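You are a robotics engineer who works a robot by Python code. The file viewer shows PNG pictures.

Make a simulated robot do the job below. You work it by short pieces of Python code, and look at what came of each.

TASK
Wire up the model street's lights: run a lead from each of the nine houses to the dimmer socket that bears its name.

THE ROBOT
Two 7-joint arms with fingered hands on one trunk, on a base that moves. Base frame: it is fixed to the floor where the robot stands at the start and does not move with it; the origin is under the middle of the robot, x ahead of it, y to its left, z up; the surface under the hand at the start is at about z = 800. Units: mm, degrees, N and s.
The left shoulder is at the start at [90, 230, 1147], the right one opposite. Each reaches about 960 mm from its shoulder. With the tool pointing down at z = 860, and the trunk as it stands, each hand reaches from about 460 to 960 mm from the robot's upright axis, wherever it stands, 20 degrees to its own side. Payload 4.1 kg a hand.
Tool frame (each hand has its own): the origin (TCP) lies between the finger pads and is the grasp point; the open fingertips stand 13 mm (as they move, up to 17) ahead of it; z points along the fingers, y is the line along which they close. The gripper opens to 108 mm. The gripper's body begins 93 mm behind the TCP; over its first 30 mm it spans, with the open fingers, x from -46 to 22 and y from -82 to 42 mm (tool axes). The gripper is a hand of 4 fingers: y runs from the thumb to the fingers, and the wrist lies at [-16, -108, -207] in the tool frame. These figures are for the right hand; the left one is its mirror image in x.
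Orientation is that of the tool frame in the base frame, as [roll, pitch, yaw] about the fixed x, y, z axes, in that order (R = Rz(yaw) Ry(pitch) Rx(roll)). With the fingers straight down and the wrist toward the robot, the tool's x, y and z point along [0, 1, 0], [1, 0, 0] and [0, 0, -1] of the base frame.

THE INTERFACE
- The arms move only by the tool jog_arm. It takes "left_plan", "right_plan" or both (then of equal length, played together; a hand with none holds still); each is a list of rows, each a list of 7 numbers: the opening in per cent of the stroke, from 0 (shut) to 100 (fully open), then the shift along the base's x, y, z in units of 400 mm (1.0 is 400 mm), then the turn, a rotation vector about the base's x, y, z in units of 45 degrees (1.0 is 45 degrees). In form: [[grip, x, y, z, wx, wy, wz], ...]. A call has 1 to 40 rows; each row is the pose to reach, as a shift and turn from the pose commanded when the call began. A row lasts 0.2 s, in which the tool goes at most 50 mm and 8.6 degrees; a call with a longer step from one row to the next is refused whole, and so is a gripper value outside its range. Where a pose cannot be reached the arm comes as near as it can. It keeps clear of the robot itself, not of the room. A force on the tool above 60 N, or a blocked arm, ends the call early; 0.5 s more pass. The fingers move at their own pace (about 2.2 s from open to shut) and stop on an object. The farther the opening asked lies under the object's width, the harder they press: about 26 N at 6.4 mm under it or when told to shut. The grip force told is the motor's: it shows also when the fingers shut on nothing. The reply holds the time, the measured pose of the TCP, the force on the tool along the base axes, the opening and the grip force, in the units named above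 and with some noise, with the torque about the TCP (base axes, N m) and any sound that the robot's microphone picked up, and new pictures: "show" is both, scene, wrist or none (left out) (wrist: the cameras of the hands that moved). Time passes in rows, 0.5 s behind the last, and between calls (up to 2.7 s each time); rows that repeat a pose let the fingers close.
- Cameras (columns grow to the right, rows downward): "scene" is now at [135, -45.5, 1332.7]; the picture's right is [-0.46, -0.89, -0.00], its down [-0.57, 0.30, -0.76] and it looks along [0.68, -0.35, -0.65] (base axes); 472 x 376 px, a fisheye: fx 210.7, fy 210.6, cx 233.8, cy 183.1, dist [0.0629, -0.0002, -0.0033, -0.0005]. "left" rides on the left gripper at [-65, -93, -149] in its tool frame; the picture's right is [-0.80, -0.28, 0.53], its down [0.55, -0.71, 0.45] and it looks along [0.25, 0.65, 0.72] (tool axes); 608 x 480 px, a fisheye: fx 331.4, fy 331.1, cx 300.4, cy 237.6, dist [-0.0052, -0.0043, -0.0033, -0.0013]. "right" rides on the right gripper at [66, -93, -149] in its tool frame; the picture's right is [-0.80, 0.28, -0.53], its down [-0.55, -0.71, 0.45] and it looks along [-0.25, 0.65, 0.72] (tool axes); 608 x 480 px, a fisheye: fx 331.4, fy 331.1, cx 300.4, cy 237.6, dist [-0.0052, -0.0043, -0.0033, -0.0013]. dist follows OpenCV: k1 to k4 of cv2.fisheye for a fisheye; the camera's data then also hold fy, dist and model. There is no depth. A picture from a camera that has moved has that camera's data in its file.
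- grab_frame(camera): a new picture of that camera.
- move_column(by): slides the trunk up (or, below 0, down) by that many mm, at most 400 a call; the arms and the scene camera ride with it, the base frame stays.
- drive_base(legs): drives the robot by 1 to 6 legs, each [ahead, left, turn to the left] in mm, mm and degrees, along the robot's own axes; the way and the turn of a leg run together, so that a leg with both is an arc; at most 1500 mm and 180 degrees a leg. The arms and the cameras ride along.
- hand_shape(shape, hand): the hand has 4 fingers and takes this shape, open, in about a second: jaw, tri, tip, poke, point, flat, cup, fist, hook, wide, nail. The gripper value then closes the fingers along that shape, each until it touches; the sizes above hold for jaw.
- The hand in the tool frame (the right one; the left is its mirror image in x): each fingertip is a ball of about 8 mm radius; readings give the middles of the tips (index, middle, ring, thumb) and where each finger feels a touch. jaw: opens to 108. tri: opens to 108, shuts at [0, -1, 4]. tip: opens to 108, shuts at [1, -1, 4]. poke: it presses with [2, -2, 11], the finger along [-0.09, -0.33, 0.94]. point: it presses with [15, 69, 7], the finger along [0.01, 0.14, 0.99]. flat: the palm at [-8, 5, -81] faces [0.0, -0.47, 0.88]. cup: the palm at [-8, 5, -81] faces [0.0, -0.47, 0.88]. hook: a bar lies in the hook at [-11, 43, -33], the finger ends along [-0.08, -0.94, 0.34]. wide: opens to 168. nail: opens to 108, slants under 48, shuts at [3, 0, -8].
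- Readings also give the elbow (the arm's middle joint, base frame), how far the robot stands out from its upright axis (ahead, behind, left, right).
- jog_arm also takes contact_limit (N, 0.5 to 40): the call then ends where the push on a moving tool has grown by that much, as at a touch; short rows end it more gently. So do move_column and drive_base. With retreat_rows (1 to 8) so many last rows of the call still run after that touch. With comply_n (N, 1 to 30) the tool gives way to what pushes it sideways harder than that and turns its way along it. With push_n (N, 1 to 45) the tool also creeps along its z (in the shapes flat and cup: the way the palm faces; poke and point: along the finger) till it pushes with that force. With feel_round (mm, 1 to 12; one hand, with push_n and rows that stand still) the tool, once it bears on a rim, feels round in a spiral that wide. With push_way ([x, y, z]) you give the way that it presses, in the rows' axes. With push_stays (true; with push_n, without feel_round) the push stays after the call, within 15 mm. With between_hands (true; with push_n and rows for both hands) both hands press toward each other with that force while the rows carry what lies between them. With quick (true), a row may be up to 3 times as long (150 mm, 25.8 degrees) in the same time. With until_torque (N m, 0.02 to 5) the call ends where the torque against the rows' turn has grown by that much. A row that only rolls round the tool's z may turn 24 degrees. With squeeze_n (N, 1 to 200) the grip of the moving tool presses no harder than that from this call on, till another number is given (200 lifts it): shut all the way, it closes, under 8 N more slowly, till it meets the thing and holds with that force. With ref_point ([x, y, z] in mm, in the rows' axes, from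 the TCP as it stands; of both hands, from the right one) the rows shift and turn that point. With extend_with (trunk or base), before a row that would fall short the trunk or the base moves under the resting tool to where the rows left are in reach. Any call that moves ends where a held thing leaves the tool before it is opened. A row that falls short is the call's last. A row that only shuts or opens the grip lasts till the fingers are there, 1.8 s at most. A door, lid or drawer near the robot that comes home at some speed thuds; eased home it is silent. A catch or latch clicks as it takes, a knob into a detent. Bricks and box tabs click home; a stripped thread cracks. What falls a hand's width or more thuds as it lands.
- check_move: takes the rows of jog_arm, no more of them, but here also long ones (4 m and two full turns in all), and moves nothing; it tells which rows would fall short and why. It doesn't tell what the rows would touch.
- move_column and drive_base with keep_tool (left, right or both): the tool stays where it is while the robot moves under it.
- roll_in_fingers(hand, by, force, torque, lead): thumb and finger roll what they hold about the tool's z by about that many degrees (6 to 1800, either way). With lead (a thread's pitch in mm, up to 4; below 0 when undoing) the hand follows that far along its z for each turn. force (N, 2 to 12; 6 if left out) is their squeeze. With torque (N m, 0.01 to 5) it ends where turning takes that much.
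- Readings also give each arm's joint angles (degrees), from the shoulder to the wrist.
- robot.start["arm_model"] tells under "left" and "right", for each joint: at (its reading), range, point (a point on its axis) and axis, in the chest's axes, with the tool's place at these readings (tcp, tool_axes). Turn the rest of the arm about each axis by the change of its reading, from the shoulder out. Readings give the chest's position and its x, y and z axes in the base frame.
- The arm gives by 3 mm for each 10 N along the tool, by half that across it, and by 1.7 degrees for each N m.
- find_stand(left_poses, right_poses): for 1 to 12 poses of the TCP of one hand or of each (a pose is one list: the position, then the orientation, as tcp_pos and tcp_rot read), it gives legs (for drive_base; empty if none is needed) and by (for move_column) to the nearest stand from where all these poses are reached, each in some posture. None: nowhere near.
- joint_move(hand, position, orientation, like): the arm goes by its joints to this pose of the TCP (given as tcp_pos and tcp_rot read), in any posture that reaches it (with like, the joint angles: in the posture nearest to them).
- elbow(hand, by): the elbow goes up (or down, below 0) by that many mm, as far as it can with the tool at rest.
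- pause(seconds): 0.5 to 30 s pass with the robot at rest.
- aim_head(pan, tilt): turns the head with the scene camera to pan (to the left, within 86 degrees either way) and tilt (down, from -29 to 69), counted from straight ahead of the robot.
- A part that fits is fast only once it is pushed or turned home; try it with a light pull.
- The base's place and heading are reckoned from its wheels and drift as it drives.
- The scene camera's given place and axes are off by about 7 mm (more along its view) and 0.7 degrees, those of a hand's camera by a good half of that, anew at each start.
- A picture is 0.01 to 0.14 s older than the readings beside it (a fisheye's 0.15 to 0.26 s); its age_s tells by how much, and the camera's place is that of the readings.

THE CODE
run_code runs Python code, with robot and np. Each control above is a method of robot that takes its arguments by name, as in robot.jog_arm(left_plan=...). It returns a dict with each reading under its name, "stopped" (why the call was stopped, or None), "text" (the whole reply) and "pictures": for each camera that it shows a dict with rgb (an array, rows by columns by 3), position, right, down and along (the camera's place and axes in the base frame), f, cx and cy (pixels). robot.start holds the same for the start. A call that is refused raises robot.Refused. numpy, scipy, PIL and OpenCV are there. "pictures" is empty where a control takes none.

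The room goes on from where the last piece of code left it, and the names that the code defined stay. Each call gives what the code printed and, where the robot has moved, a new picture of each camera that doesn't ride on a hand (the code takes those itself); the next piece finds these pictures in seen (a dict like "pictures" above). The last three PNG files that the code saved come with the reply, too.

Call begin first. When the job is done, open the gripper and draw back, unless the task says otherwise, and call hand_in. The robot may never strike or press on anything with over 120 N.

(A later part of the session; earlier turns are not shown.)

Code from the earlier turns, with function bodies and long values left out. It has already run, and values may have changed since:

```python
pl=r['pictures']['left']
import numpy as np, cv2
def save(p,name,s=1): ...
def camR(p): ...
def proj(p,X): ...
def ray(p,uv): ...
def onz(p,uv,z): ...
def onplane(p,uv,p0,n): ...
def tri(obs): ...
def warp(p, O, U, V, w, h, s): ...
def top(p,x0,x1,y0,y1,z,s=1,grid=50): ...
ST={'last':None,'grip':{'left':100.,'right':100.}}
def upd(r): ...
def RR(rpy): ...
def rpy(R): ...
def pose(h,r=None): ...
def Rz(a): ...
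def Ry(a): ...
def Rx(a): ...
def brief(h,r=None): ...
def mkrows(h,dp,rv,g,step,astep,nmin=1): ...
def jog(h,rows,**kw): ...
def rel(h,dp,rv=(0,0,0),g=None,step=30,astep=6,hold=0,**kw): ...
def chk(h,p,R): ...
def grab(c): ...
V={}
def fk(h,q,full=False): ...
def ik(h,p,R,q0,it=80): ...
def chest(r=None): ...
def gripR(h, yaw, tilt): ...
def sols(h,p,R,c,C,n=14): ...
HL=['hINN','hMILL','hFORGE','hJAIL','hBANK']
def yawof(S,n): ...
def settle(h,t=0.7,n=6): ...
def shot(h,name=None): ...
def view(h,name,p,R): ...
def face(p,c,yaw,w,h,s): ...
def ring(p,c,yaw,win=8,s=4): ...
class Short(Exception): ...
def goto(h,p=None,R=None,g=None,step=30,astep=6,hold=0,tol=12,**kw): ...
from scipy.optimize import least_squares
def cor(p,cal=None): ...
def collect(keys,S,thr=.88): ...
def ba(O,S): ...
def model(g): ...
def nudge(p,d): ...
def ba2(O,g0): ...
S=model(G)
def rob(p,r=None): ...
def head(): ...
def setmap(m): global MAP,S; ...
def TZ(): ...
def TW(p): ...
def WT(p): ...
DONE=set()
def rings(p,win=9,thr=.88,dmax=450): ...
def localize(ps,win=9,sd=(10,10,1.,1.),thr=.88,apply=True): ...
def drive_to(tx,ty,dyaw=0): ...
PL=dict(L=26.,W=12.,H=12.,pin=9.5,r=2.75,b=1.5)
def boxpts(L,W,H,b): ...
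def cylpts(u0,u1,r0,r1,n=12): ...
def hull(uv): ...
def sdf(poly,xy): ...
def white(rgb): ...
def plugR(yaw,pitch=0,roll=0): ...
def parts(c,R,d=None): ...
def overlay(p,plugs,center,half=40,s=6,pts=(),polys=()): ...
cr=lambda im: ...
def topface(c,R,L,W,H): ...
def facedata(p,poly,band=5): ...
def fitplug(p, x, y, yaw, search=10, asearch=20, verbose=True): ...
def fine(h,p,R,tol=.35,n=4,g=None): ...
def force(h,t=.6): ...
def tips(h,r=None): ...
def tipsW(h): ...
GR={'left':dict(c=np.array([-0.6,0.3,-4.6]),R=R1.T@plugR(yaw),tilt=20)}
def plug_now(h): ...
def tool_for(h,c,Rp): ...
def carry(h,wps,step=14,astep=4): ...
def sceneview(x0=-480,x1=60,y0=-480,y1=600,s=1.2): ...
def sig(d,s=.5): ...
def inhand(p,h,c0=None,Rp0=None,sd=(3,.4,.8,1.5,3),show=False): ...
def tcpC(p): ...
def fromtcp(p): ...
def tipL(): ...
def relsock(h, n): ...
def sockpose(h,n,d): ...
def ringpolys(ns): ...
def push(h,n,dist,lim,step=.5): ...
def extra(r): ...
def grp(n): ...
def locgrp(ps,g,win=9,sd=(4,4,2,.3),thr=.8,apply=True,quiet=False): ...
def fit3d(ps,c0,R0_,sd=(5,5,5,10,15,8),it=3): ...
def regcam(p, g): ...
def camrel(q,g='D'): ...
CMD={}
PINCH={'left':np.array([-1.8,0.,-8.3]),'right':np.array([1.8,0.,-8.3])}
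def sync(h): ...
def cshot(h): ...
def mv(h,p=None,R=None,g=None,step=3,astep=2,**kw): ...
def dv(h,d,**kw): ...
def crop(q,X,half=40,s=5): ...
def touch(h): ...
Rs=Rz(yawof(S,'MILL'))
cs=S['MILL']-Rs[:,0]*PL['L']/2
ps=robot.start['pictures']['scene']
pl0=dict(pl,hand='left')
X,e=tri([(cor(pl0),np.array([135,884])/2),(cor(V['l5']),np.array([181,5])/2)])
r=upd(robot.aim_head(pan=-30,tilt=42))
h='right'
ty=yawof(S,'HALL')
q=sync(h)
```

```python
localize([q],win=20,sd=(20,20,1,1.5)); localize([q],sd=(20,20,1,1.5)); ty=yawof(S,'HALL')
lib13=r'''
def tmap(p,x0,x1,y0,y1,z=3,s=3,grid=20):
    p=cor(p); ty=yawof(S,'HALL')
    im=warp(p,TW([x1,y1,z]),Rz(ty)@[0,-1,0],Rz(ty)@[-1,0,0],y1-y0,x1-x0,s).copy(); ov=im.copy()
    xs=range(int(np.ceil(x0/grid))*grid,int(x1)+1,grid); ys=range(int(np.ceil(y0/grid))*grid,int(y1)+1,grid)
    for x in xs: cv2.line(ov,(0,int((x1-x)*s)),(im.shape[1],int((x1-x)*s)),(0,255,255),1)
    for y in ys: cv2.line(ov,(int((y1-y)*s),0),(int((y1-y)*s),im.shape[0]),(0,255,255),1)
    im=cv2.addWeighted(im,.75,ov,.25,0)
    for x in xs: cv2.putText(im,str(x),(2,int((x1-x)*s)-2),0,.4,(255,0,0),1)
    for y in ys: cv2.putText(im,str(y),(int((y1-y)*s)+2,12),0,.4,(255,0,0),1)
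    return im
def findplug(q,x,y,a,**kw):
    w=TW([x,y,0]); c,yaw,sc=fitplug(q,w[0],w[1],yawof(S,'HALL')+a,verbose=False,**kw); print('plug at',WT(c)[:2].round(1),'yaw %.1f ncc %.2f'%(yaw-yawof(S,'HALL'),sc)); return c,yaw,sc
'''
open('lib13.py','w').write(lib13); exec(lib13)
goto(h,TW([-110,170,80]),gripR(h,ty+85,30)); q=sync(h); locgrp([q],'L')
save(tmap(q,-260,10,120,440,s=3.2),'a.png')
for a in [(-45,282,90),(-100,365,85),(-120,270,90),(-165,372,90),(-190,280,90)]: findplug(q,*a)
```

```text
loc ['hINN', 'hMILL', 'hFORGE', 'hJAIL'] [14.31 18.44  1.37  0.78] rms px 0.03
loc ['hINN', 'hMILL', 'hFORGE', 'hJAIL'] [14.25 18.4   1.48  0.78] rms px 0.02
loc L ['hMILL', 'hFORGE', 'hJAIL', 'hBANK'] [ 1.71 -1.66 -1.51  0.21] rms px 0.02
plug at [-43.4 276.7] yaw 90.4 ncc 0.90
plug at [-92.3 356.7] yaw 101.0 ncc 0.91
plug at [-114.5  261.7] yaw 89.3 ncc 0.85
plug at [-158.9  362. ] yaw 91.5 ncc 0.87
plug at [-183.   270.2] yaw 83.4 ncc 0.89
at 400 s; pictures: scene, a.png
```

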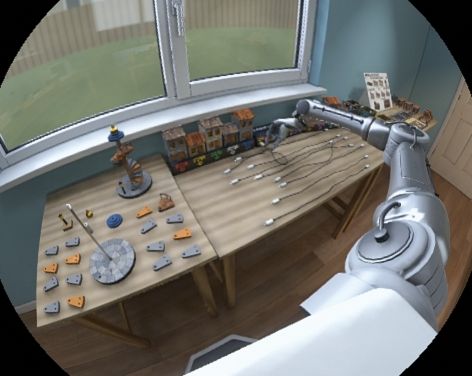

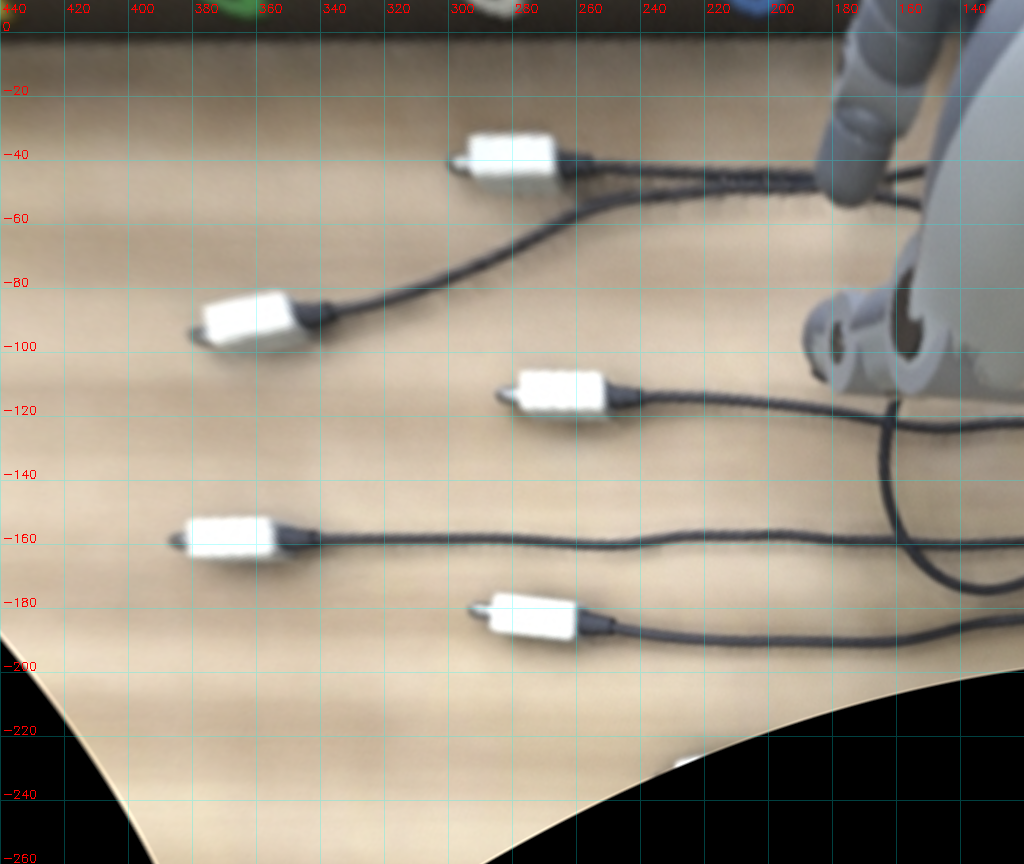

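```python
lib14=r'''
def TZ(): return S['HALL'][2]-18.35
def reg(q,sd=(4,4,2,.15),thr=.8,win=8,quiet=False,dmax=450):
    O=rings(q,win,thr,dmax)
    if not O: print('no rings'); return None
    c=np.mean([S[o[1]] for o in O],0)
    def f(m): return np.r_[np.concatenate([(proj(p,Rz(m[3])@(S[n]-c)+c+m[:3])-uv)/.12 for p,n,uv,sc in O]),m/np.array(sd)]
    s=least_squares(f,np.zeros(4),loss='soft_l1'); m=s.x
    if not quiet: print('reg',len(O),m.round(2),'rms %.2f'%(s.fun[:-4].std()*.12))
    for n in S: S[n]=Rz(m[3])@(S[n]-c)+c+m[:3]
    return m
PIN={'tip':np.array([0,0,3.8]),'nail':np.array([-1.8,0,-8.3])}
def pinch(h): 
    p=PIN[ST['last'][h+'_shape']].copy()
    if h=='right': p[0]*=-1
    return p
def hover(h,x,y,a,tilt=30,back=45,up=45):
    ty=yawof(S,'HALL'); Rg=gripR(h,ty+a,tilt); P=TW([x,y,up])-Rz(ty+a)@[back,0,0]
    goto(h,P-Rg@pinch(h),Rg,step=25); q=sync(h); reg(q); return q
def straddle(h,c,yaw,tilt=30,back=4.5,g=19,side=0.,roll=0.):
    Rg=Rz(yaw)@Rx(roll)@Rz(-yaw)@gripR(h,yaw,tilt); P=c+Rz(yaw)@[-back,side,0]; P[2]=TZ()+10; t=P-Rg@pinch(h)
    mv(h,t+[0,0,16],Rg,g=g,step=8,astep=3); settle(h,.5,2)
    r=mv(h,t+[0,0,3],Rg,step=2,contact_limit=3)
    if r['stopped']: print('early touch',touch(h)); return False
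    r=mv(h,t+[0,0,-3.5],Rg,step=.7,contact_limit=3)
    f=force(h); hz=(CMD[h][0]+CMD[h][1]@pinch(h))[2]-TZ()
    print('down: pinch height %.1f'%hz,'F',f.round(1),touch(h),'stop' if r['stopped'] else 'no stop')
    return hz<11.8
def close_on(h,c,yaw,sq=60,pn=2.5):
    z0=CMD[h][0][2]
    r=jog(h,[[0,0,0,0,0,0,0]]*3,squeeze_n=sq,push_n=pn,push_way=[0,0,-1])
    q=sync(h); m=reg(q,quiet=True); m=np.zeros(4) if m is None else m
    t,R=q['tcp']; print('closed: open',ST['last'][h+'_opening'],'gf',ST['last'][h+'_finger_force'],touch(h),'m',m.round(1),'tcp h %.1f'%(t[2]-TZ()))
    P=t+R@pinch(h); ax=Rz(yaw)[:,0]; c0=P+ax*((c+m[:3]-P)@ax); c0[2]=TZ()+PL['H']/2
    GR[h]=dict(c=R.T@(c0-t),R=R.T@Rz(yaw))
    c_,R_,im=inhand(q,h,sd=(3,2,.25,5,.5)); GR[h]=dict(c=c_,R=R_); print('GR',c_.round(2))
    return im
def refit(h,q,sd=(1,.4,.4,1.5,3),apply=True):
    c_,R_,im=inhand(q,h,sd=sd)
    if apply: GR[h]=dict(c=c_,R=R_)
    return im
def lift(h,dz=10):
    r=dv(h,[0,0,dz],step=2); q=cshot(h); print('lifted: open',ST['last'][h+'_opening'],'gf',ST['last'][h+'_finger_force'],r['stopped'],extra(r)); return refit(h,q,apply=False)
'''
open('lib14.py','w').write(lib14); exec(lib14)
q=hover(h,-92,357,100); c,yaw,sc=findplug(q,-92,357,100)
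ims=[overlay(q,[(c,Rz(yaw))],c,30,7)]
ok=straddle(h,c,yaw)
if ok:
    ims.append(close_on(h,c,yaw)); ims.append(lift(h))
save(np.hstack(ims),'a.png')
```

```text
reg 3 [ 0.35 -0.12 -0.53 -0.03] rms 0.04
plug at [-92.1 357.8] yaw 101.2 ncc 0.88
down: pinch height 6.5 F [0.  0.2 1.8] [None, None, None, [-7.4, -20.6, 12.6]] no stop
closed: open 9.2 gf 26.6 [[1.5, 6.9, 3.3], None, None, [0.5, -4.4, 2.8]] m [-1.   0.9  0.8 -0. ] tcp h 11.3
inhand d [ 0.44  0.06 -0.    0.74 -0.01] tip shift [ 0.44  0.35 -0.  ] rms 0.06
GR [ 1.78 -0.07  8.2 ]
lifted: open 9.5 gf 11.9 None []
inhand d [ 0.    0.2  -0.13  0.23 -1.24] tip shift [-0.01  0.29 -0.6 ] rms 0.07
at 416 s; pictures: scene, a.png
```

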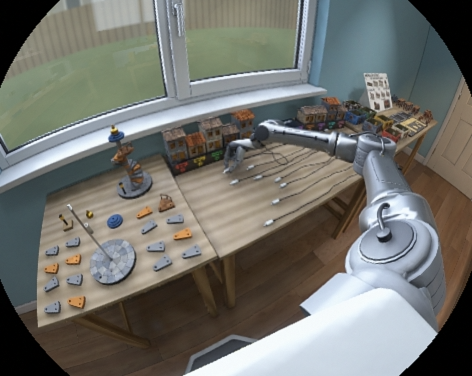

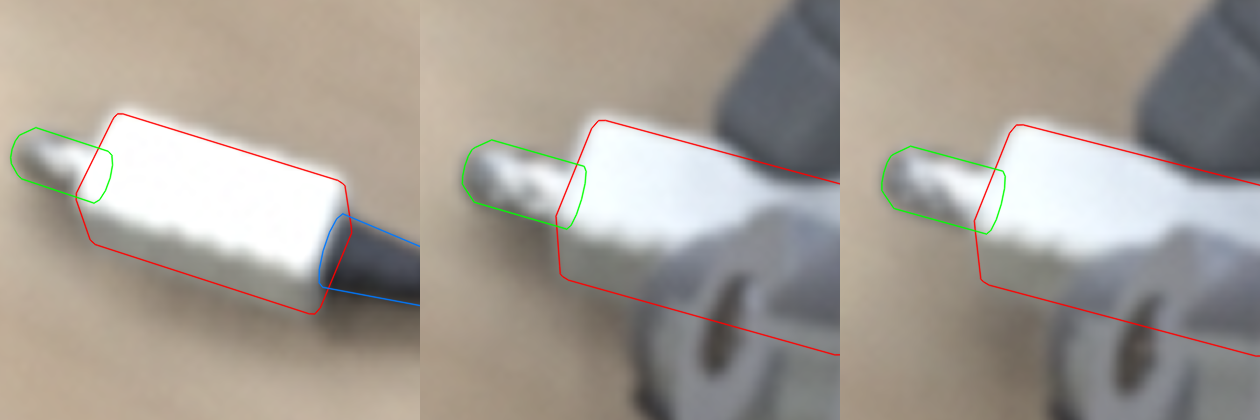

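```python
lib15=r'''
def plug_cmd(h):
    t,R=CMD[h]; return R@GR[h]['c']+t,R@GR[h]['R']
def tipd(h,n):
    c,Rp=plug_cmd(h); return Rz(yawof(S,n)).T@(c+Rp[:,0]*tipL()-S[n])
def aim(h,n,d0=-24,off=(0,0)):
    t,R=sockpose(h,n,[d0,0,1]); goto(h,t,R,step=8,astep=3); q=sync(h)
    locgrp([q],grp(n),sd=(4,4,3,.15),thr=.75,win=7); im1=refit(h,q)
    t,R=sockpose(h,n,[-14,off[0],off[1]]); mv(h,t,R,step=2,astep=1); q=cshot(h)
    m=locgrp([q],grp(n),sd=(.7,.7,.7,.05),thr=.7,win=4); refit(h,q,sd=(.5,.2,.2,.7,1.5))
    im2=overlay(q,[plug_cmd(h)],S[n]-Rz(yawof(S,n))[:,0]*14,42,5,polys=ringpolys([n]))
    t,R=sockpose(h,n,[-3,off[0],off[1]]); mv(h,t,R,step=2,astep=1,contact_limit=3)
    return im2
def plugin(h,n,steps=(3,1.5,1.5,1.5,1.5,1.5,1.5,1.5,1.5,1.5,1.5,1.5,1.5),fmax=13.):
    Rs=Rz(yawof(S,n)); f0=Rs.T@force(h,.8); snap=False; log=[]
    for s in steps:
        r=dv(h,Rs@[s,0,0],step=.6); e=extra(r); f=Rs.T@force(h,.5)-f0; e+=extra(ST['last']); d=tipd(h,n)
        log.append('%.1f:(%.1f %.1f %.1f)%s'%(d[0],*f,' '+str(e) if e else ''))
        if any('snap' in x or 'click' in x for x in e): snap=True
        if r['stopped']: log.append(r['stopped']); break
        if f[0]<-(11 if snap else fmax) or (d[0]<3.5 and f[0]<-7.5) or np.hypot(f[1],f[2])>5: break
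    print(' '.join(log)); return snap,f
def letgo(h,n,g=19,pull=True):
    Rs=Rz(yawof(S,n))
    for i in range(6):
        f=Rs.T@force(h,.5)
        if f[0]>(1 if pull else -2): break
        dv(h,Rs@[max(f[0]/3.2,-4)-(.7 if pull else 0),0,0],step=.8)
    print('pull',f.round(1),extra(ST['last']))
    r=jog(h,[[g,0,0,0,0,0,0]]*2); e=extra(r)
    r=dv(h,Rs@[-4,0,14],step=3); e+=extra(r); r=dv(h,Rs@[-32,0,26],step=8); e+=extra(r)
    if e: print(e)
    DONE.add(n); return seated(h,n)
def seated(h,n,q=None):
    q=q or sync(h); locgrp([q],grp(n),sd=(4,4,3,.15),quiet=True); Rs=Rz(yawof(S,n)); cs=S[n]-Rs[:,0]*PL['L']/2
    v,(cp,Rp)=fit3d([q],cs,Rs,sd=(4,.3,.3,3,3,6)); print(n,'seat: gap %.1f'%-v[0],'yaw,pitch,roll',v[3:].round(1))
    return overlay(q,[(cs,Rs)],cs,35,6)
'''
open('lib15.py','w').write(lib15); exec(lib15)
carry(h,[(-100,362,40,100),(-135,415,45,55),(-75,438,30,0)])
n='hMILL'; ims=[aim(h,n)]
snap,f=plugin(h,n)
q=cshot(h); ims.append(overlay(q,[plug_cmd(h)],S[n]-Rz(yawof(S,n))[:,0]*14,42,5,polys=ringpolys([n])))
save(np.hstack(ims),'a.png'); print(snap,touch(h))
```

```text
(-100, 362, 40, 100) F [0.0, 0.4, 0.3] open 10.8 J [46, 73, -52, 95, 96, -38, 25]
(-135, 415, 45, 55) F [-0.1, 0.0, -0.2] open 11.8 J [33, 67, -48, 122, 25, -66, 115]
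(-75, 438, 30, 0) F [-0.3, -0.6, -0.4] open 10.9 J [48, 38, -53, 101, 16, -115, 150]
loc L ['hINN', 'hMILL', 'hFORGE', 'hJAIL'] [-0.51  0.13 -0.01  0.13] rms px 0.06
inhand d [-0.05  0.12 -0.08  0.36 -1.1 ] tip shift [-0.05  0.26 -0.5 ] rms 0.30
loc L ['hINN', 'hMILL', 'hFORGE'] [-0.91  0.55  0.8  -0.06] rms px 0.10
inhand d [-0.  0. -0.  0. -0.] tip shift [-0.  0. -0.] rms 0.35
0.0:(-1.5 1.1 0.2) 1.5:(-1.7 0.9 -0.2) 3.0:(-2.7 0.6 0.5) 4.5:(-4.5 1.2 0.1) 6.0:(-6.1 0.5 0.9) 7.5:(-8.3 0.3 1.1) 9.0:(-10.7 1.2 1.5) 10.5:(-7.6 1.2 1.3) ['heard: snap'] 12.0:(-9.3 0.5 0.8) 13.5:(-12.5 2.0 0.4)
True [[1.5, 5.9, 3.0], None, None, [1.2, -5.5, 3.4]]
at 448 s; pictures: scene, a.png
```

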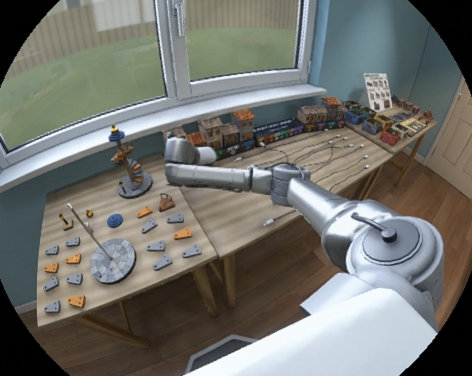

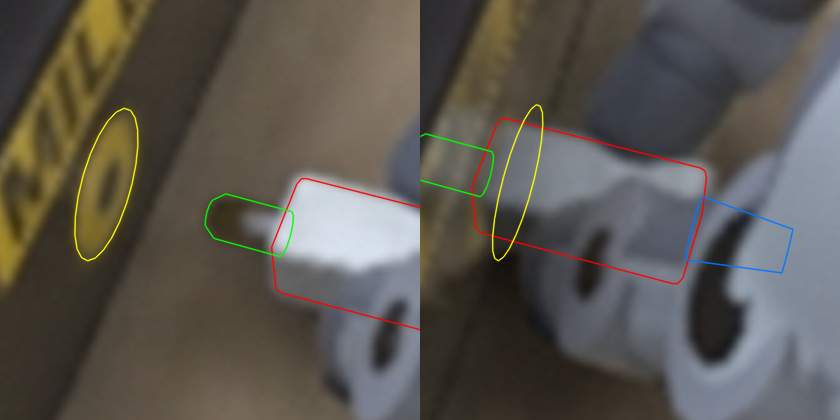

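```python
im=letgo(h,n); brief(h)
goto(h,TW([-130,380,90]),gripR(h,ty+40,30))
q=hover(h,-60,240,88,back=30,up=70); c,yaw,sc=findplug(q,-43,277,90)
save(im,'a.png'); save(tmap(q,-220,10,120,500,s=2.6),'b.png'); print(yawof(S,'HALL'),[WT(S[k]).round(1) for k in HL])
```

```text
pull [1.5 0.6 1.1] []
hMILL seat: gap 3.8 yaw,pitch,roll [ -6.9 -14.8   2.6]
right pos [860.5, 55.2, 866.0] rot [179.8, -31.1, -6.2] F [0.1, 0.2, 1.4] open 21.2 gf 0.1 J [51, 37, -52, 97, 17, -114, 148] stop None
reg 2 [ 0.73 -3.15  0.53 -0.03] rms 0.01
plug at [-42.5 278.9] yaw 90.4 ncc 0.91
-5.22787222539458 [array([  0.6, 516. ,  17. ]), array([  1.1, 438. ,  17. ]), array([  1.6, 360. ,  17. ]), array([  2.1, 282.1,  17. ]), array([  2.6, 204.1,  17. ])]
at 463 s; pictures: scene, a.png, b.png
```

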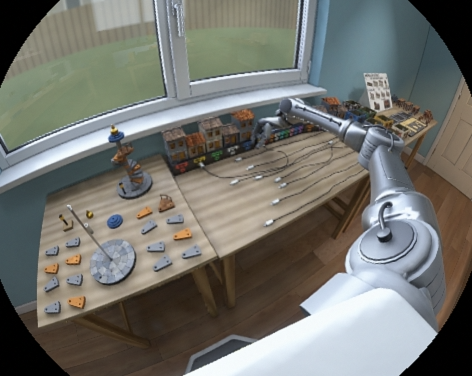

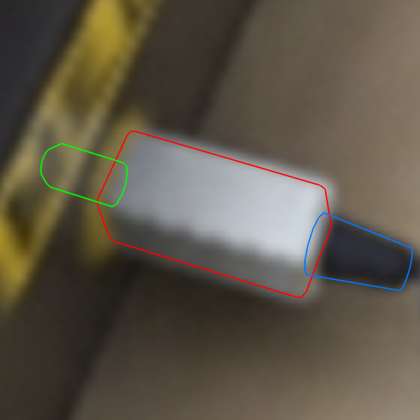

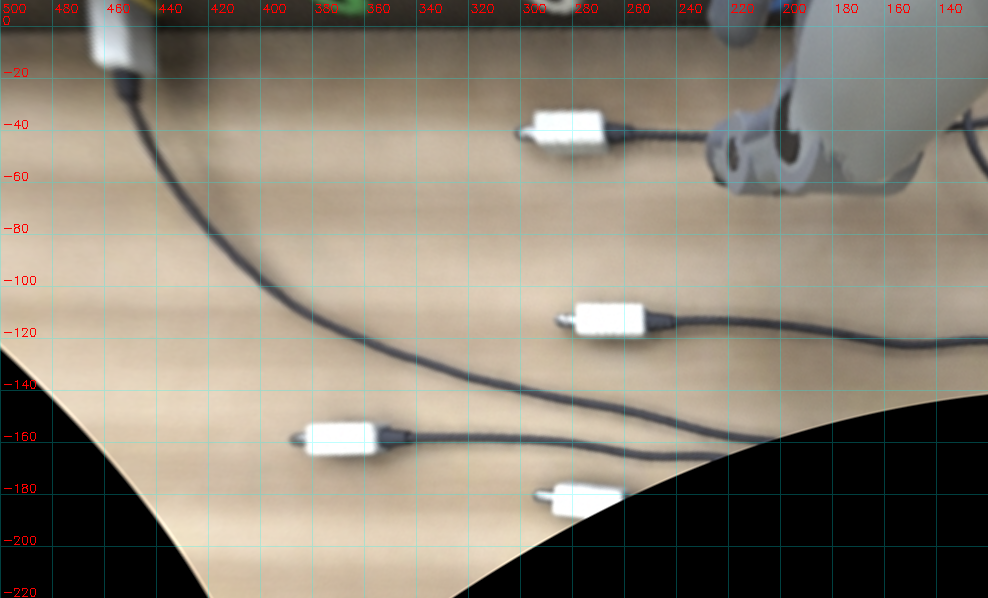

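```python
def relocalize(q):
    # after a drive: coarse rigid fit from the stored map
    reg(q,sd=(20,20,2,1.5),win=14); reg(q,sd=(4,4,2,1.))
goto(h,TW([-150,230,120]),gripR(h,ty+85,30))
drive_to(-800,800)
ty=yawof(S,'HALL'); goto(h,TW([-90,230,60]),gripR(h,ty+85,30)); q=sync(h); brief(h)
localize([q],win=14,sd=(20,20,1,1.5)); localize([q],sd=(20,20,1,1.5))
q=hover(h,-48,279,80); c,yaw,sc=findplug(q,-43,279,90)
ims=[overlay(q,[(c,Rz(yaw))],c,30,7)]
ok=straddle(h,c,yaw-11,g=17,roll=-3)
if ok:
    ims.append(close_on(h,c,yaw-6)); ims.append(lift(h))
else: ims.append(crop(cshot(h),c,70,3))
save(np.hstack(ims),'a.png')
```

```text
drive [[-3.4, 95.4, 0.0], [0.0, 0.0, -1.1]] [149.9, 479.0, -5.4] None
right pos [806.1, -153.4, 859.5] rot [-179.9, -30.0, 79.5] F [-0.2, -0.7, 0.8] open 21.2 gf 0.1 J [44, 72, -39, 63, 110, -51, 1] stop None
loc ['hFORGE', 'hJAIL'] [17.6  20.42  0.74  1.03] rms px 0.08
loc ['hFORGE', 'hJAIL'] [18.17 20.54  0.4   1.08] rms px 0.04
reg 3 [-0.03  0.    0.51 -0.12] rms 0.05
plug at [-44.  279.4] yaw 90.4 ncc 0.91
down: pinch height 10.7 F [-0.3 -0.3  0.8] [None, None, None, [-7.7, -19.6, 12.1]] stop
closed: open 8.9 gf 25.6 [[0.3, 5.5, 2.9], None, None, [1.4, -6.4, 2.9]] m [ 0.3 -0.1 -1.   0.1] tcp h 13.6
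inhand d [ 0.06  0.19 -0.    0.06 -0.01] tip shift [ 0.06  0.21 -0.01] rms 0.10
GR [ 0.82 -0.83 10.21]
lifted: open 8.8 gf 25.7 None []
inhand d [-0.  0. -0.  0. -0.] tip shift [-0.  0. -0.] rms 0.10
at 483 s; pictures: scene, a.png
```

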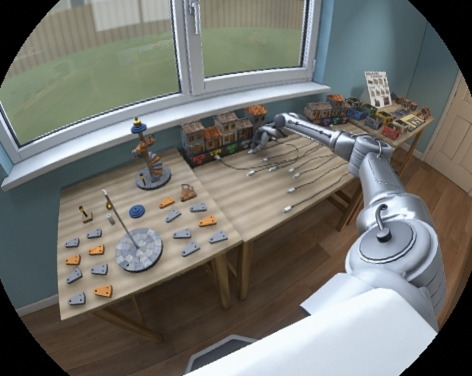

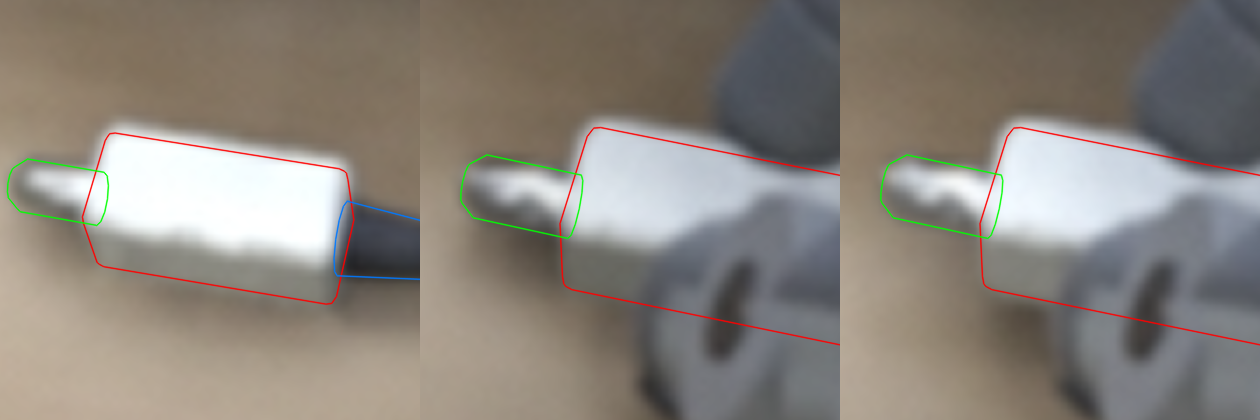

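```python
def hull(uv): return uv[cv2.convexHull(uv.astype(np.float32),returnPoints=False)[:,0]]
q=cshot(h); refit(h,q,sd=(2,1.5,.3,4,1)); print(GR[h]['c'],tips(h).tolist(),touch(h))
carry(h,[(-58,285,45,85),(-95,400,55,70),(-110,500,50,35),(-70,516,35,0)],step=10)
a=sceneview(s=1.1)
n='hINN'; ims=[aim(h,n)]
save(np.hstack(ims),'a.png'); save(a,'b.png'); brief(h)
```

```text
inhand d [-0.08  0.13 -0.01 -0.85 -0.16] tip shift [-0.08 -0.19 -0.07] rms 0.09
[ 0.7378856  -0.95435027 10.17290073] [[2.3, 9.9, 3.6], [1.0, -11.1, 3.2]] [[1.4, 6.7, 3.4], None, None, [0.7, -6.6, 3.3]]
(-58, 285, 45, 85) F [0.5, -0.5, 0.9] open 8.8 J [45, 72, -46, 73, 100, -39, 18]
(-95, 400, 55, 70) F [-0.4, -0.9, -0.8] open 8.8 J [36, 75, -47, 105, 44, -39, 88]
(-110, 500, 50, 35) F [0.5, 0.3, -0.5] open 8.8 J [38, 53, -48, 116, 15, -91, 127]
(-70, 516, 35, 0) F [0.4, 0.2, -0.1] open 8.8 J [52, 38, -57, 95, 18, -115, 153]
loc L ['hINN'] [-0.09  0.57 -0.22  0.  ] rms px 0.00
inhand d [ 0.16 -0.1   0.04 -0.96 -0.14] tip shift [ 0.15 -0.46 -0.02] rms 0.10
loc L ['hINN'] [ 1.08  0.88 -0.18  0.  ] rms px 0.01
inhand d [-0.36 -0.05  0.   -0.34 -0.6 ] tip shift [-0.36 -0.18 -0.23] rms 0.13
right pos [893.3, 132.2, 824.8] rot [176.7, -30.9, -6.5] F [-0.3, -0.5, -0.5] open 8.8 gf 26.2 J [55, 35, -60, 84, 18, -107, 151] stop None
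at 500 s; pictures: scene, a.png, b.png
```

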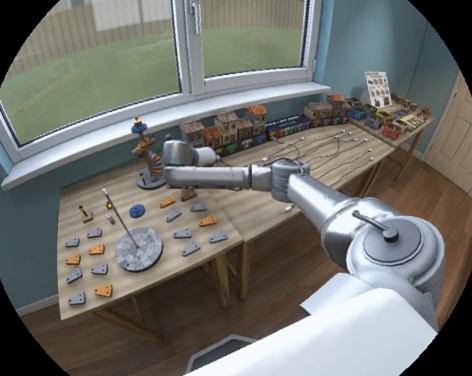

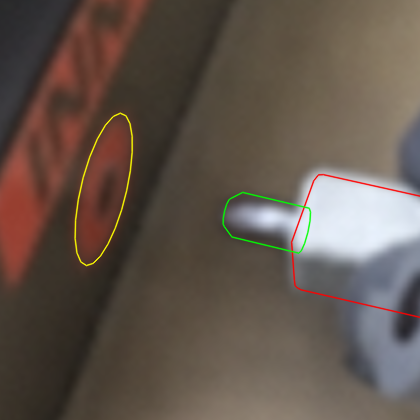

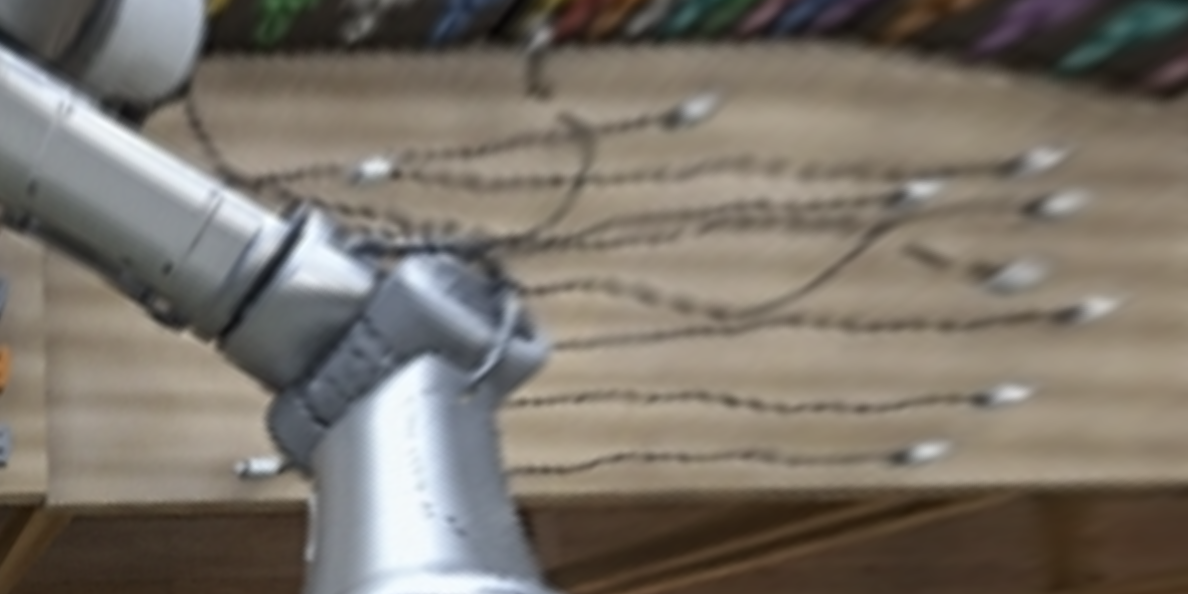

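```python
snap,f=plugin(h,n)
q=cshot(h); ims=[overlay(q,[plug_cmd(h)],S[n]-Rz(yawof(S,n))[:,0]*14,42,5,polys=ringpolys([n]))]
if snap: ims.append(letgo(h,n))
save(np.hstack(ims),'a.png'); print(snap,touch(h))
```

```text
0.0:(-2.0 0.2 1.1) 1.5:(-2.4 -0.2 1.1) 3.0:(-4.9 -0.5 1.6) 4.5:(-6.0 -0.5 1.8) 6.0:(-7.8 -1.0 2.1) 7.5:(-8.9 -0.2 2.5) 9.0:(-7.8 -0.3 2.5) 10.5:(-7.7 0.2 1.9) ['heard: snap'] 12.0:(-9.5 0.8 2.7) 13.5:(-12.0 0.8 2.5)
pull [2.1 0.8 1.8] []
no rings L
hINN seat: gap 4.4 yaw,pitch,roll [ -7.  -13.1   0.5]
True [None, None, None, None]
at 529 s; pictures: scene, a.png
```

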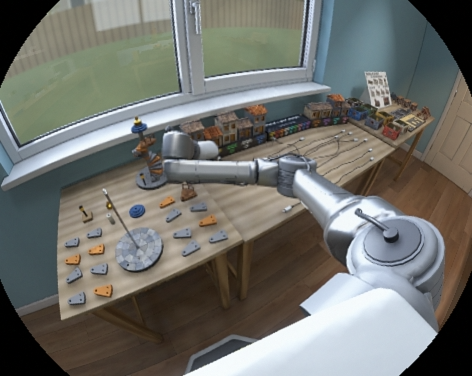

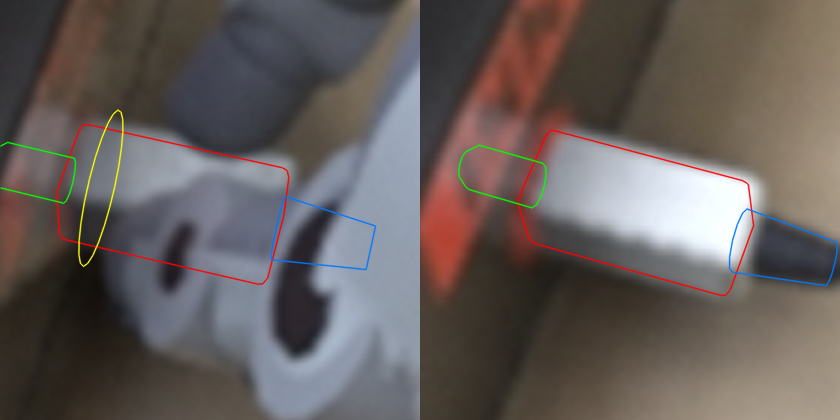

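```python
def seated(h,n,q=None):
    q=q or sync(h); locgrp([q],grp(n),sd=(4,4,3,.15),quiet=True); Rs=Rz(yawof(S,n)); cs=S[n]-Rs[:,0]*PL['L']/2
    return overlay(q,[(cs,Rs)],cs,35,6)
goto(h,TW([-140,430,110]),gripR(h,ty+40,30)); goto(h,TW([-170,330,120]),gripR(h,ty+80,30))
drive_to(-800,660)
ty=yawof(S,'HALL'); goto(h,TW([-130,150,90]),gripR(h,ty+85,30)); q=sync(h); brief(h)
localize([q],win=14,sd=(20,20,1,1.5)); localize([q],sd=(20,20,1,1.5))
save(tmap(q,-280,10,100,540,s=2.8),'a.png')
```

```text
drive [[3.2, -137.2, 0.0]] [142.2, 344.3, -5.4] None
right pos [764.8, -224.4, 890.4] rot [-179.9, -29.9, 79.9] F [-0.7, 0.1, 0.2] open 22.5 gf 0.0 J [42, 84, -46, 89, 107, -39, 20] stop None
loc ['hFORGE', 'hJAIL', 'hBANK'] [19.31 19.37 -0.43  0.94] rms px 0.05
loc ['hFORGE', 'hJAIL', 'hBANK'] [19.6  19.47 -0.66  0.95] rms px 0.03
at 537 s; pictures: scene, a.png
```

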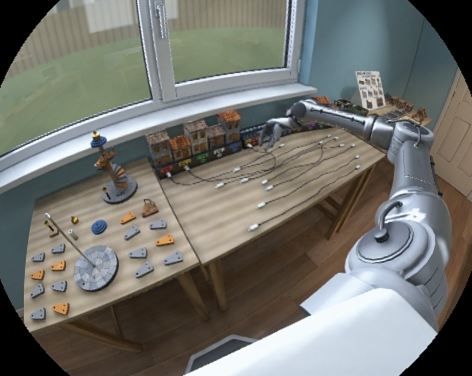

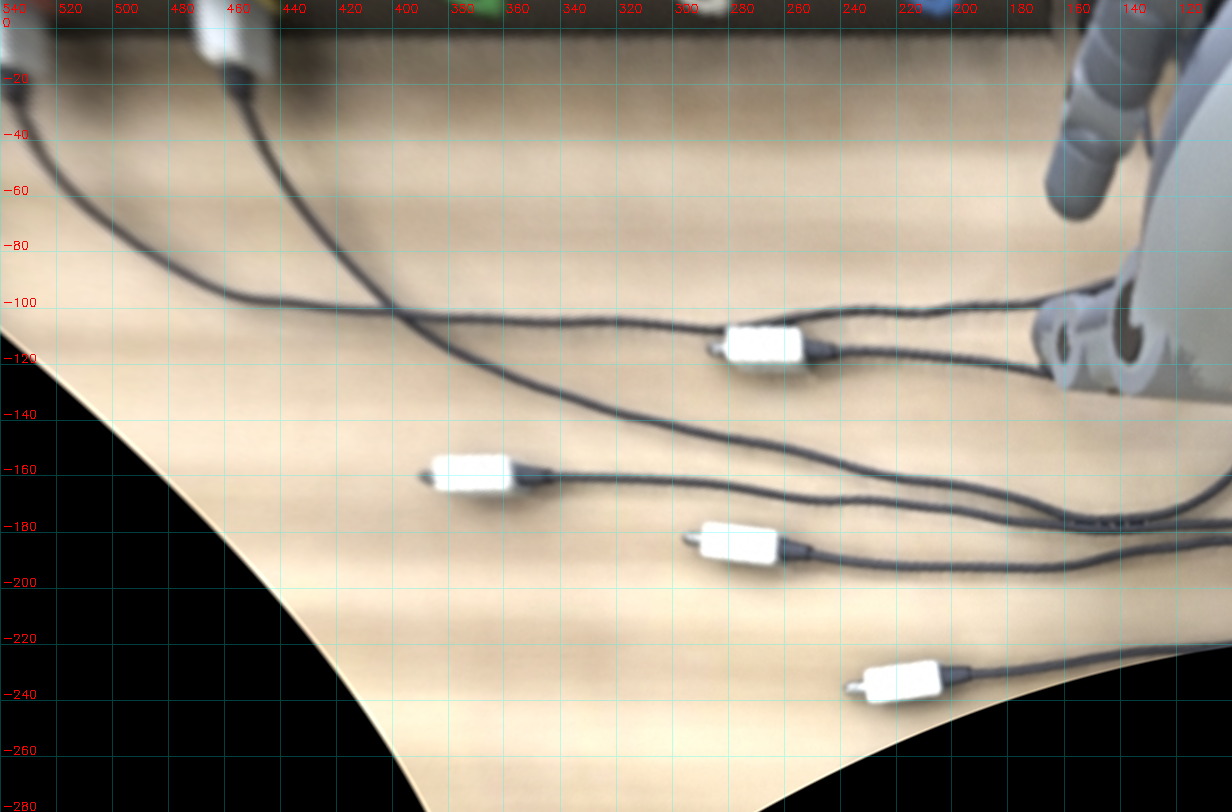

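```python
def sweep(h,x,y,a,dx,dy,g=12,tilt=30):
    ty=yawof(S,'HALL'); Rg=gripR(h,ty+a,tilt); t=TW([x,y,10])-Rg@pinch(h)
    goto(h,t+[0,0,30],Rg,g=g,step=20); q=sync(h); reg(q); t=TW([x,y,10])-Rg@pinch(h)
    mv(h,t+[0,0,4],Rg,step=3,contact_limit=3)
    r=mv(h,t+[0,0,-2],Rg,step=.7,contact_limit=2.5); print('sweep h %.1f'%((CMD[h][0]+CMD[h][1]@pinch(h))[2]-TZ()),force(h).round(1),touch(h))
    dv(h,[0,0,1.2],step=1)
    r=dv(h,Rz(ty)@[dx,dy,0],step=3,contact_limit=6); print(r['stopped'],force(h).round(1))
    dv(h,Rz(ty)@[-dx*.12,-dy*.12,0],step=3); dv(h,[0,0,40],step=6)
sweep(h,-103,312,90,38,0)
q=hover(h,-114,265,90,up=60,back=60); c,yaw,sc=findplug(q,-114,265,90)
save(tmap(q,-220,-10,160,440,s=3),'a.png')
```

```text
reg 1 [0.41 0.66 0.15 0.  ] rms 0.00
sweep h 12.2 [-0.1 -0.1  0.4] [None, None, None, None]
None [ 0.  -0.   0.5]
reg 2 [ 0.02 -0.54  2.01 -0.  ] rms 0.01
plug at [-115.8  263.9] yaw 89.7 ncc 0.82
at 556 s; pictures: scene, a.png
```

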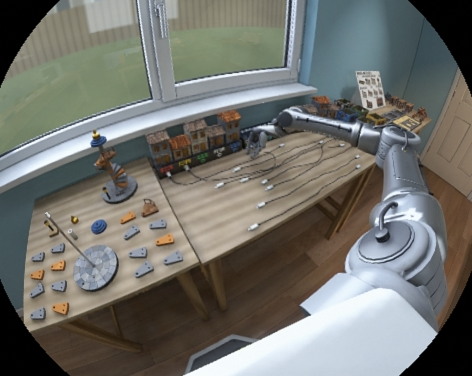

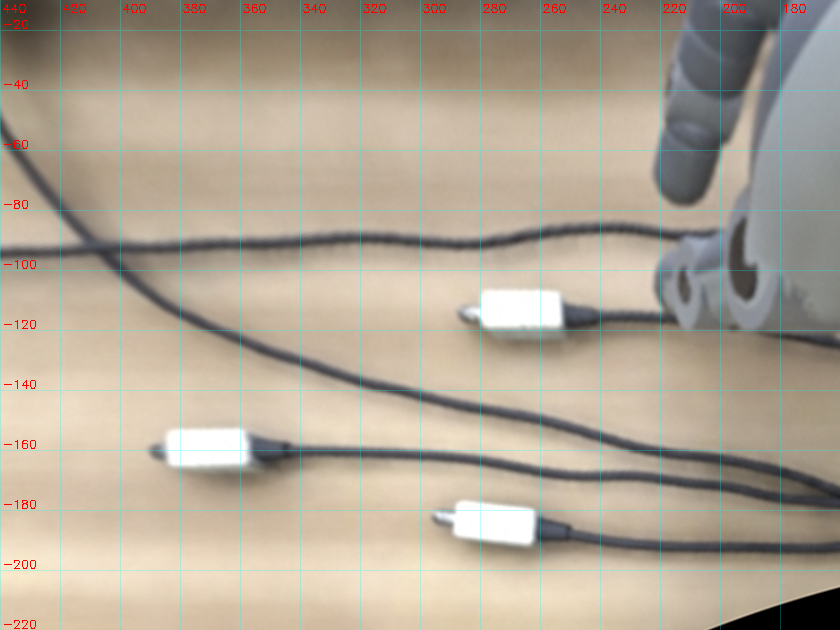

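```python
def straddle(h,c,yaw,tilt=30,back=4.5,g=17,side=0.,roll=0.):
    Rg=Rz(yaw)@Rx(roll)@Rz(-yaw)@gripR(h,yaw,tilt); P=c+Rz(yaw)@[-back,side,0]; P[2]=TZ()+10; t=P-Rg@pinch(h)
    mv(h,t+[0,0,16],Rg,g=g,step=8,astep=3); settle(h,.5,2)
    r=mv(h,t+[0,0,3],Rg,step=2,contact_limit=4)
    if r['stopped']: print('early touch',touch(h)); return False
    f0=force(h)
    for z in [0,-1.5,-3,-4]:
        r=mv(h,t+[0,0,z],Rg,step=.8); f=force(h,.5)-f0
        if f[2]>2 or r['stopped']: break
    hz=(CMD[h][0]+CMD[h][1]@pinch(h))[2]-TZ()
    print('down: pinch height %.1f'%hz,'F',f.round(1),touch(h))
    return f[2]<5 and np.hypot(f[0],f[1])<2.5
def pick(h,x,y,a,dyaw=0,hov=None,**kw):
    q=hover(h,x,y,a+dyaw,**(hov or {})); c,yaw,sc=findplug(q,x,y,a)
    ims=[overlay(q,[(c,Rz(yaw))],c,42,5)]
    if sc<.75 or not straddle(h,c,yaw+dyaw,**kw):
        ims.append(crop(cshot(h),c,70,3)); save(np.hstack(ims),'a.png'); raise Short('pick')
    close_on(h,c,yaw+dyaw/2); ims.append(lift(h)); save(np.hstack(ims),'a.png')
    if ST['last'][h+'_opening']<5: raise Short('lost')
    return ims
def insert(h,n,off=(0,0)):
    ims=[aim(h,n,off=off)]; snap,f=plugin(h,n)
    if snap: ims.append(letgo(h,n))
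    else: ims.append(overlay(cshot(h),[plug_cmd(h)],S[n]-Rz(yawof(S,n))[:,0]*14,42,5,polys=ringpolys([n])))
    save(np.hstack(ims),'b.png'); print(n,'snap',snap)
    if not snap: raise Short('no snap')
pick(h,-116,264,90)
carry(h,[(-116,264,40,90),(-120,225,45,45),(-70,204,35,0)])
insert(h,'hBANK')
```

```text
reg 2 [-1.27  1.3  -0.26  0.08] rms 0.03
plug at [-115.6  263.7] yaw 89.8 ncc 0.84
down: pinch height 10.0 F [-0.8 -0.1  3.7] [None, None, None, [-7.4, -19.7, 12.2]]
closed: open 8.4 gf 25.8 [[0.9, 6.3, 3.6], None, None, [0.3, -7.0, 3.7]] m [ 1.  -0.  -1.2  0. ] tcp h 13.2
inhand d [ 0.72  0.72 -0.02  6.23 -0.08] tip shift [ 0.59  3.11 -0.05] rms 0.07
GR [ 3.2  -0.71 11.11]
lifted: open 8.5 gf 12.1 None []
inhand d [-0.35 -0.   -0.05 -2.37 -1.27] tip shift [-0.37 -0.91 -0.54] rms 0.11
(-116, 264, 40, 90) F [-0.5, 0.1, -0.2] open 8.9 J [42, 78, -54, 101, 78, -32, 50]
(-120, 225, 45, 45) F [-0.2, -0.5, -0.6] open 8.9 J [29, 74, -43, 112, 28, -61, 117]
(-70, 204, 35, 0) F [0.2, -0.1, 0.3] open 8.8 J [42, 52, -46, 95, 20, -101, 143]
loc L ['hJAIL', 'hBANK'] [-0.95 -0.22  1.06  0.21] rms px 0.03
inhand d [-0.9   0.11 -0.13 -3.22  0.22] tip shift [-0.93 -1.12 -0.05] rms 0.11
loc L ['hJAIL', 'hBANK'] [-0.33  0.14  0.09  0.03] rms px 0.06
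inhand d [ 0.13  0.13 -0.08  0.19 -1.44] tip shift [ 0.12  0.2  -0.63] rms 0.10
0.0:(0.0 0.2 0.6) 1.5:(-1.0 -0.2 0.1) 3.0:(-1.5 0.3 0.5) 4.5:(-0.9 2.5 0.9) 6.0:(-3.0 2.5 1.7) 7.5:(-5.6 3.5 1.5) 9.0:(-9.1 2.8 2.2) 10.5:(-11.1 2.4 2.5) 12.0:(-11.5 2.7 3.0) 13.5:(-13.4 2.7 2.8)
hBANK snap False
Traceback (most recent call last):
  File "code54", line 30, in <module>
    insert(h,'hBANK')
    ~~~~~~^^^^^^^^^^^
  File "code54", line 27, in insert
    if not snap: raise Short('no snap')
                 ^^^^^^^^^^^^^^^^^^^^^^
Short: no snap
at 602 s; pictures: scene, a.png, b.png
```

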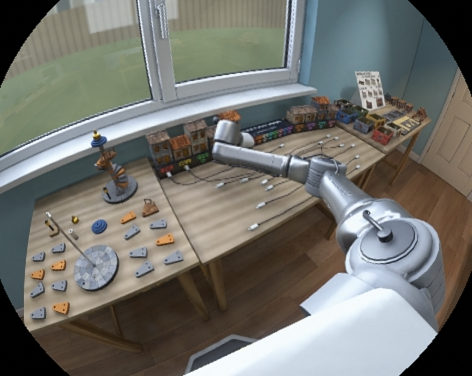

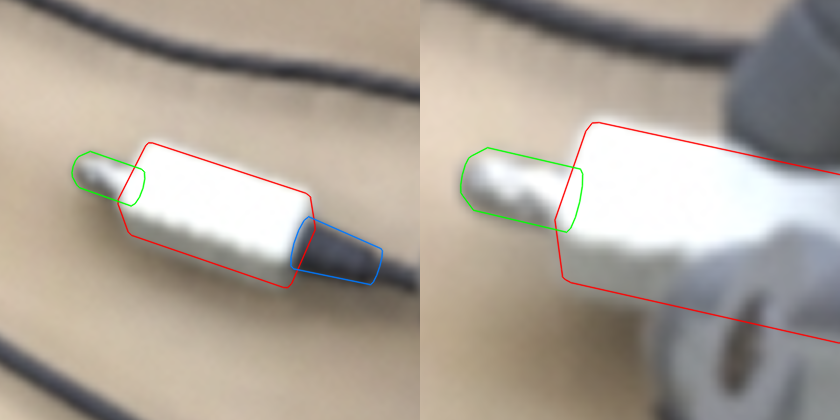

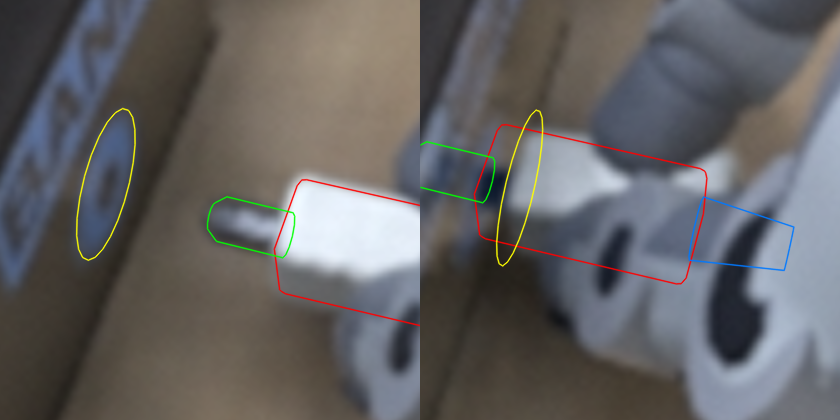

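```python
def ease(h,n,lim=-1.5):
    Rs=Rz(yawof(S,n))
    for i in range(5):
        f=Rs.T@force(h,.5)
        if f[0]>lim: break
        dv(h,Rs@[max(f[0]/3.2,-4),0,0],step=.8)
def regrip(h,n,gap=2.,g=17):
    Rs=Rz(yawof(S,n)); ease(h,n); r=jog(h,[[g,0,0,0,0,0,0]]*2)
    Rg=gripR(h,yawof(S,n),30); P=S[n]+Rs@[-PL['L']/2-5.5-gap,0,1.]
    r=mv(h,P-Rg@pinch(h),Rg,step=1,astep=1,contact_limit=4); q1=cshot(h)
    r=jog(h,[[0,0,0,0,0,0,0]]*3,squeeze_n=60); f=Rs.T@force(h); print('regrip F',f.round(1),ST['last'][h+'_opening'],touch(h))
    dv(h,Rs@[0,np.clip(f[1]*.3,-1,1),-.7],step=.5)
    GR[h]=dict(c=CMD[h][1].T@(S[n]+Rs@[-PL['L']/2-gap,0,0]-CMD[h][0]),R=CMD[h][1].T@Rs)
    return overlay(q1,[(S[n]-Rs[:,0]*PL['L']/2,Rs)],S[n]-Rs[:,0]*14,42,5)
n='hBANK'; ims=[regrip(h,n)]
snap,f=plugin(h,n,steps=[1.5]*8,fmax=15)
if snap: ims.append(letgo(h,n))
save(np.hstack(ims),'a.png')
```

```text
regrip F [-0.1 -0.8  0. ] 5.6 [[1.4, 5.7, 4.2], None, None, [0.4, -5.2, 3.0]]
9.0:(-3.0 -0.4 -0.3) 10.5:(-6.8 -0.0 -0.3) 12.0:(-8.3 1.0 -0.2) 13.5:(-10.7 1.8 -0.5) 15.0:(-7.4 0.7 -0.4) ['heard: snap'] 16.5:(-10.1 1.0 -0.2) 18.0:(-10.5 1.4 -0.6) 19.5:(-15.1 2.7 -0.1)
pull [ 2.5 -1.  -0.1] []
at 639 s; pictures: scene, a.png
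```

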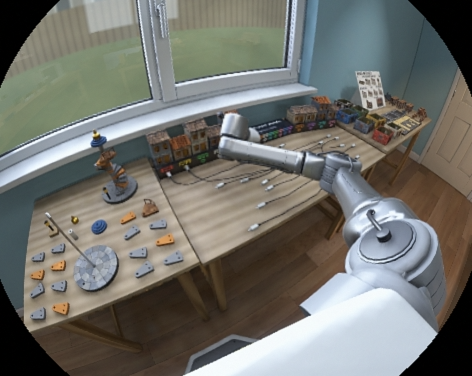

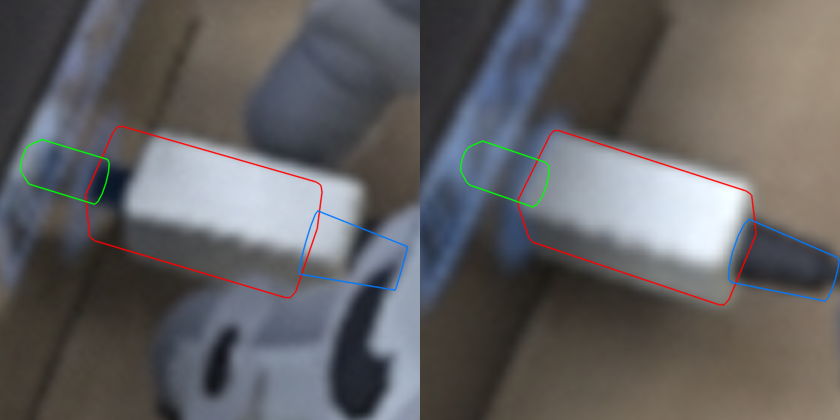

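```python
def insert(h,n,off=(0,0)):
    ims=[aim(h,n,off=off)]; snap,f=plugin(h,n,steps=[3]+[1.5]*8,fmax=12.5)
    if snap and f[0]>-10.5: plugin(h,n,steps=[1.5]*3,fmax=11)
    if not snap and tipd(h,n)[0]>=7:
        ims.append(regrip(h,n,gap=3.)); snap,f=plugin(h,n,steps=[1.5]*9,fmax=15)
    if snap: ims.append(letgo(h,n))
    else: ims.append(overlay(cshot(h),[plug_cmd(h)],S[n]-Rz(yawof(S,n))[:,0]*14,42,5,polys=ringpolys([n])))
    save(np.hstack(ims),'b.png'); print(n,'snap',snap)
    if not snap: raise Short('no snap')
goto(h,TW([-150,260,90]),gripR(h,yawof(S,'HALL')+50,30))
pick(h,-160,366,91)
carry(h,[(-160,366,40,90),(-150,310,50,45),(-70,282,35,0)])
insert(h,'hJAIL')
goto(h,TW([-130,230,100]),gripR(h,yawof(S,'HALL')+45,30))
q=hover(h,-184,275,85,up=80,back=100); findplug(q,-184,275,85)
save(tmap(q,-280,10,100,540,s=2.4),'c.png')
```

```text
reg 1 [-0.65 -0.57 -0.25  0.  ] rms 0.00
plug at [-160.5  365.5] yaw 91.6 ncc 0.85
down: pinch height 8.5 F [-0.6 -1.   6.5] [None, None, None, [-6.7, -19.0, 11.8]]
Traceback (most recent call last):
  File "code56", line 12, in <module>
    pick(h,-160,366,91)
    ~~~~^^^^^^^^^^^^^^^
  File "code54", line 18, in pick
    ims.append(crop(cshot(h),c,70,3)); save(np.hstack(ims),'a.png'); raise Short('pick')
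                                                                     ^^^^^^^^^^^^^^^^^^^
Short: pick
at 653 s; pictures: scene, a.png
```

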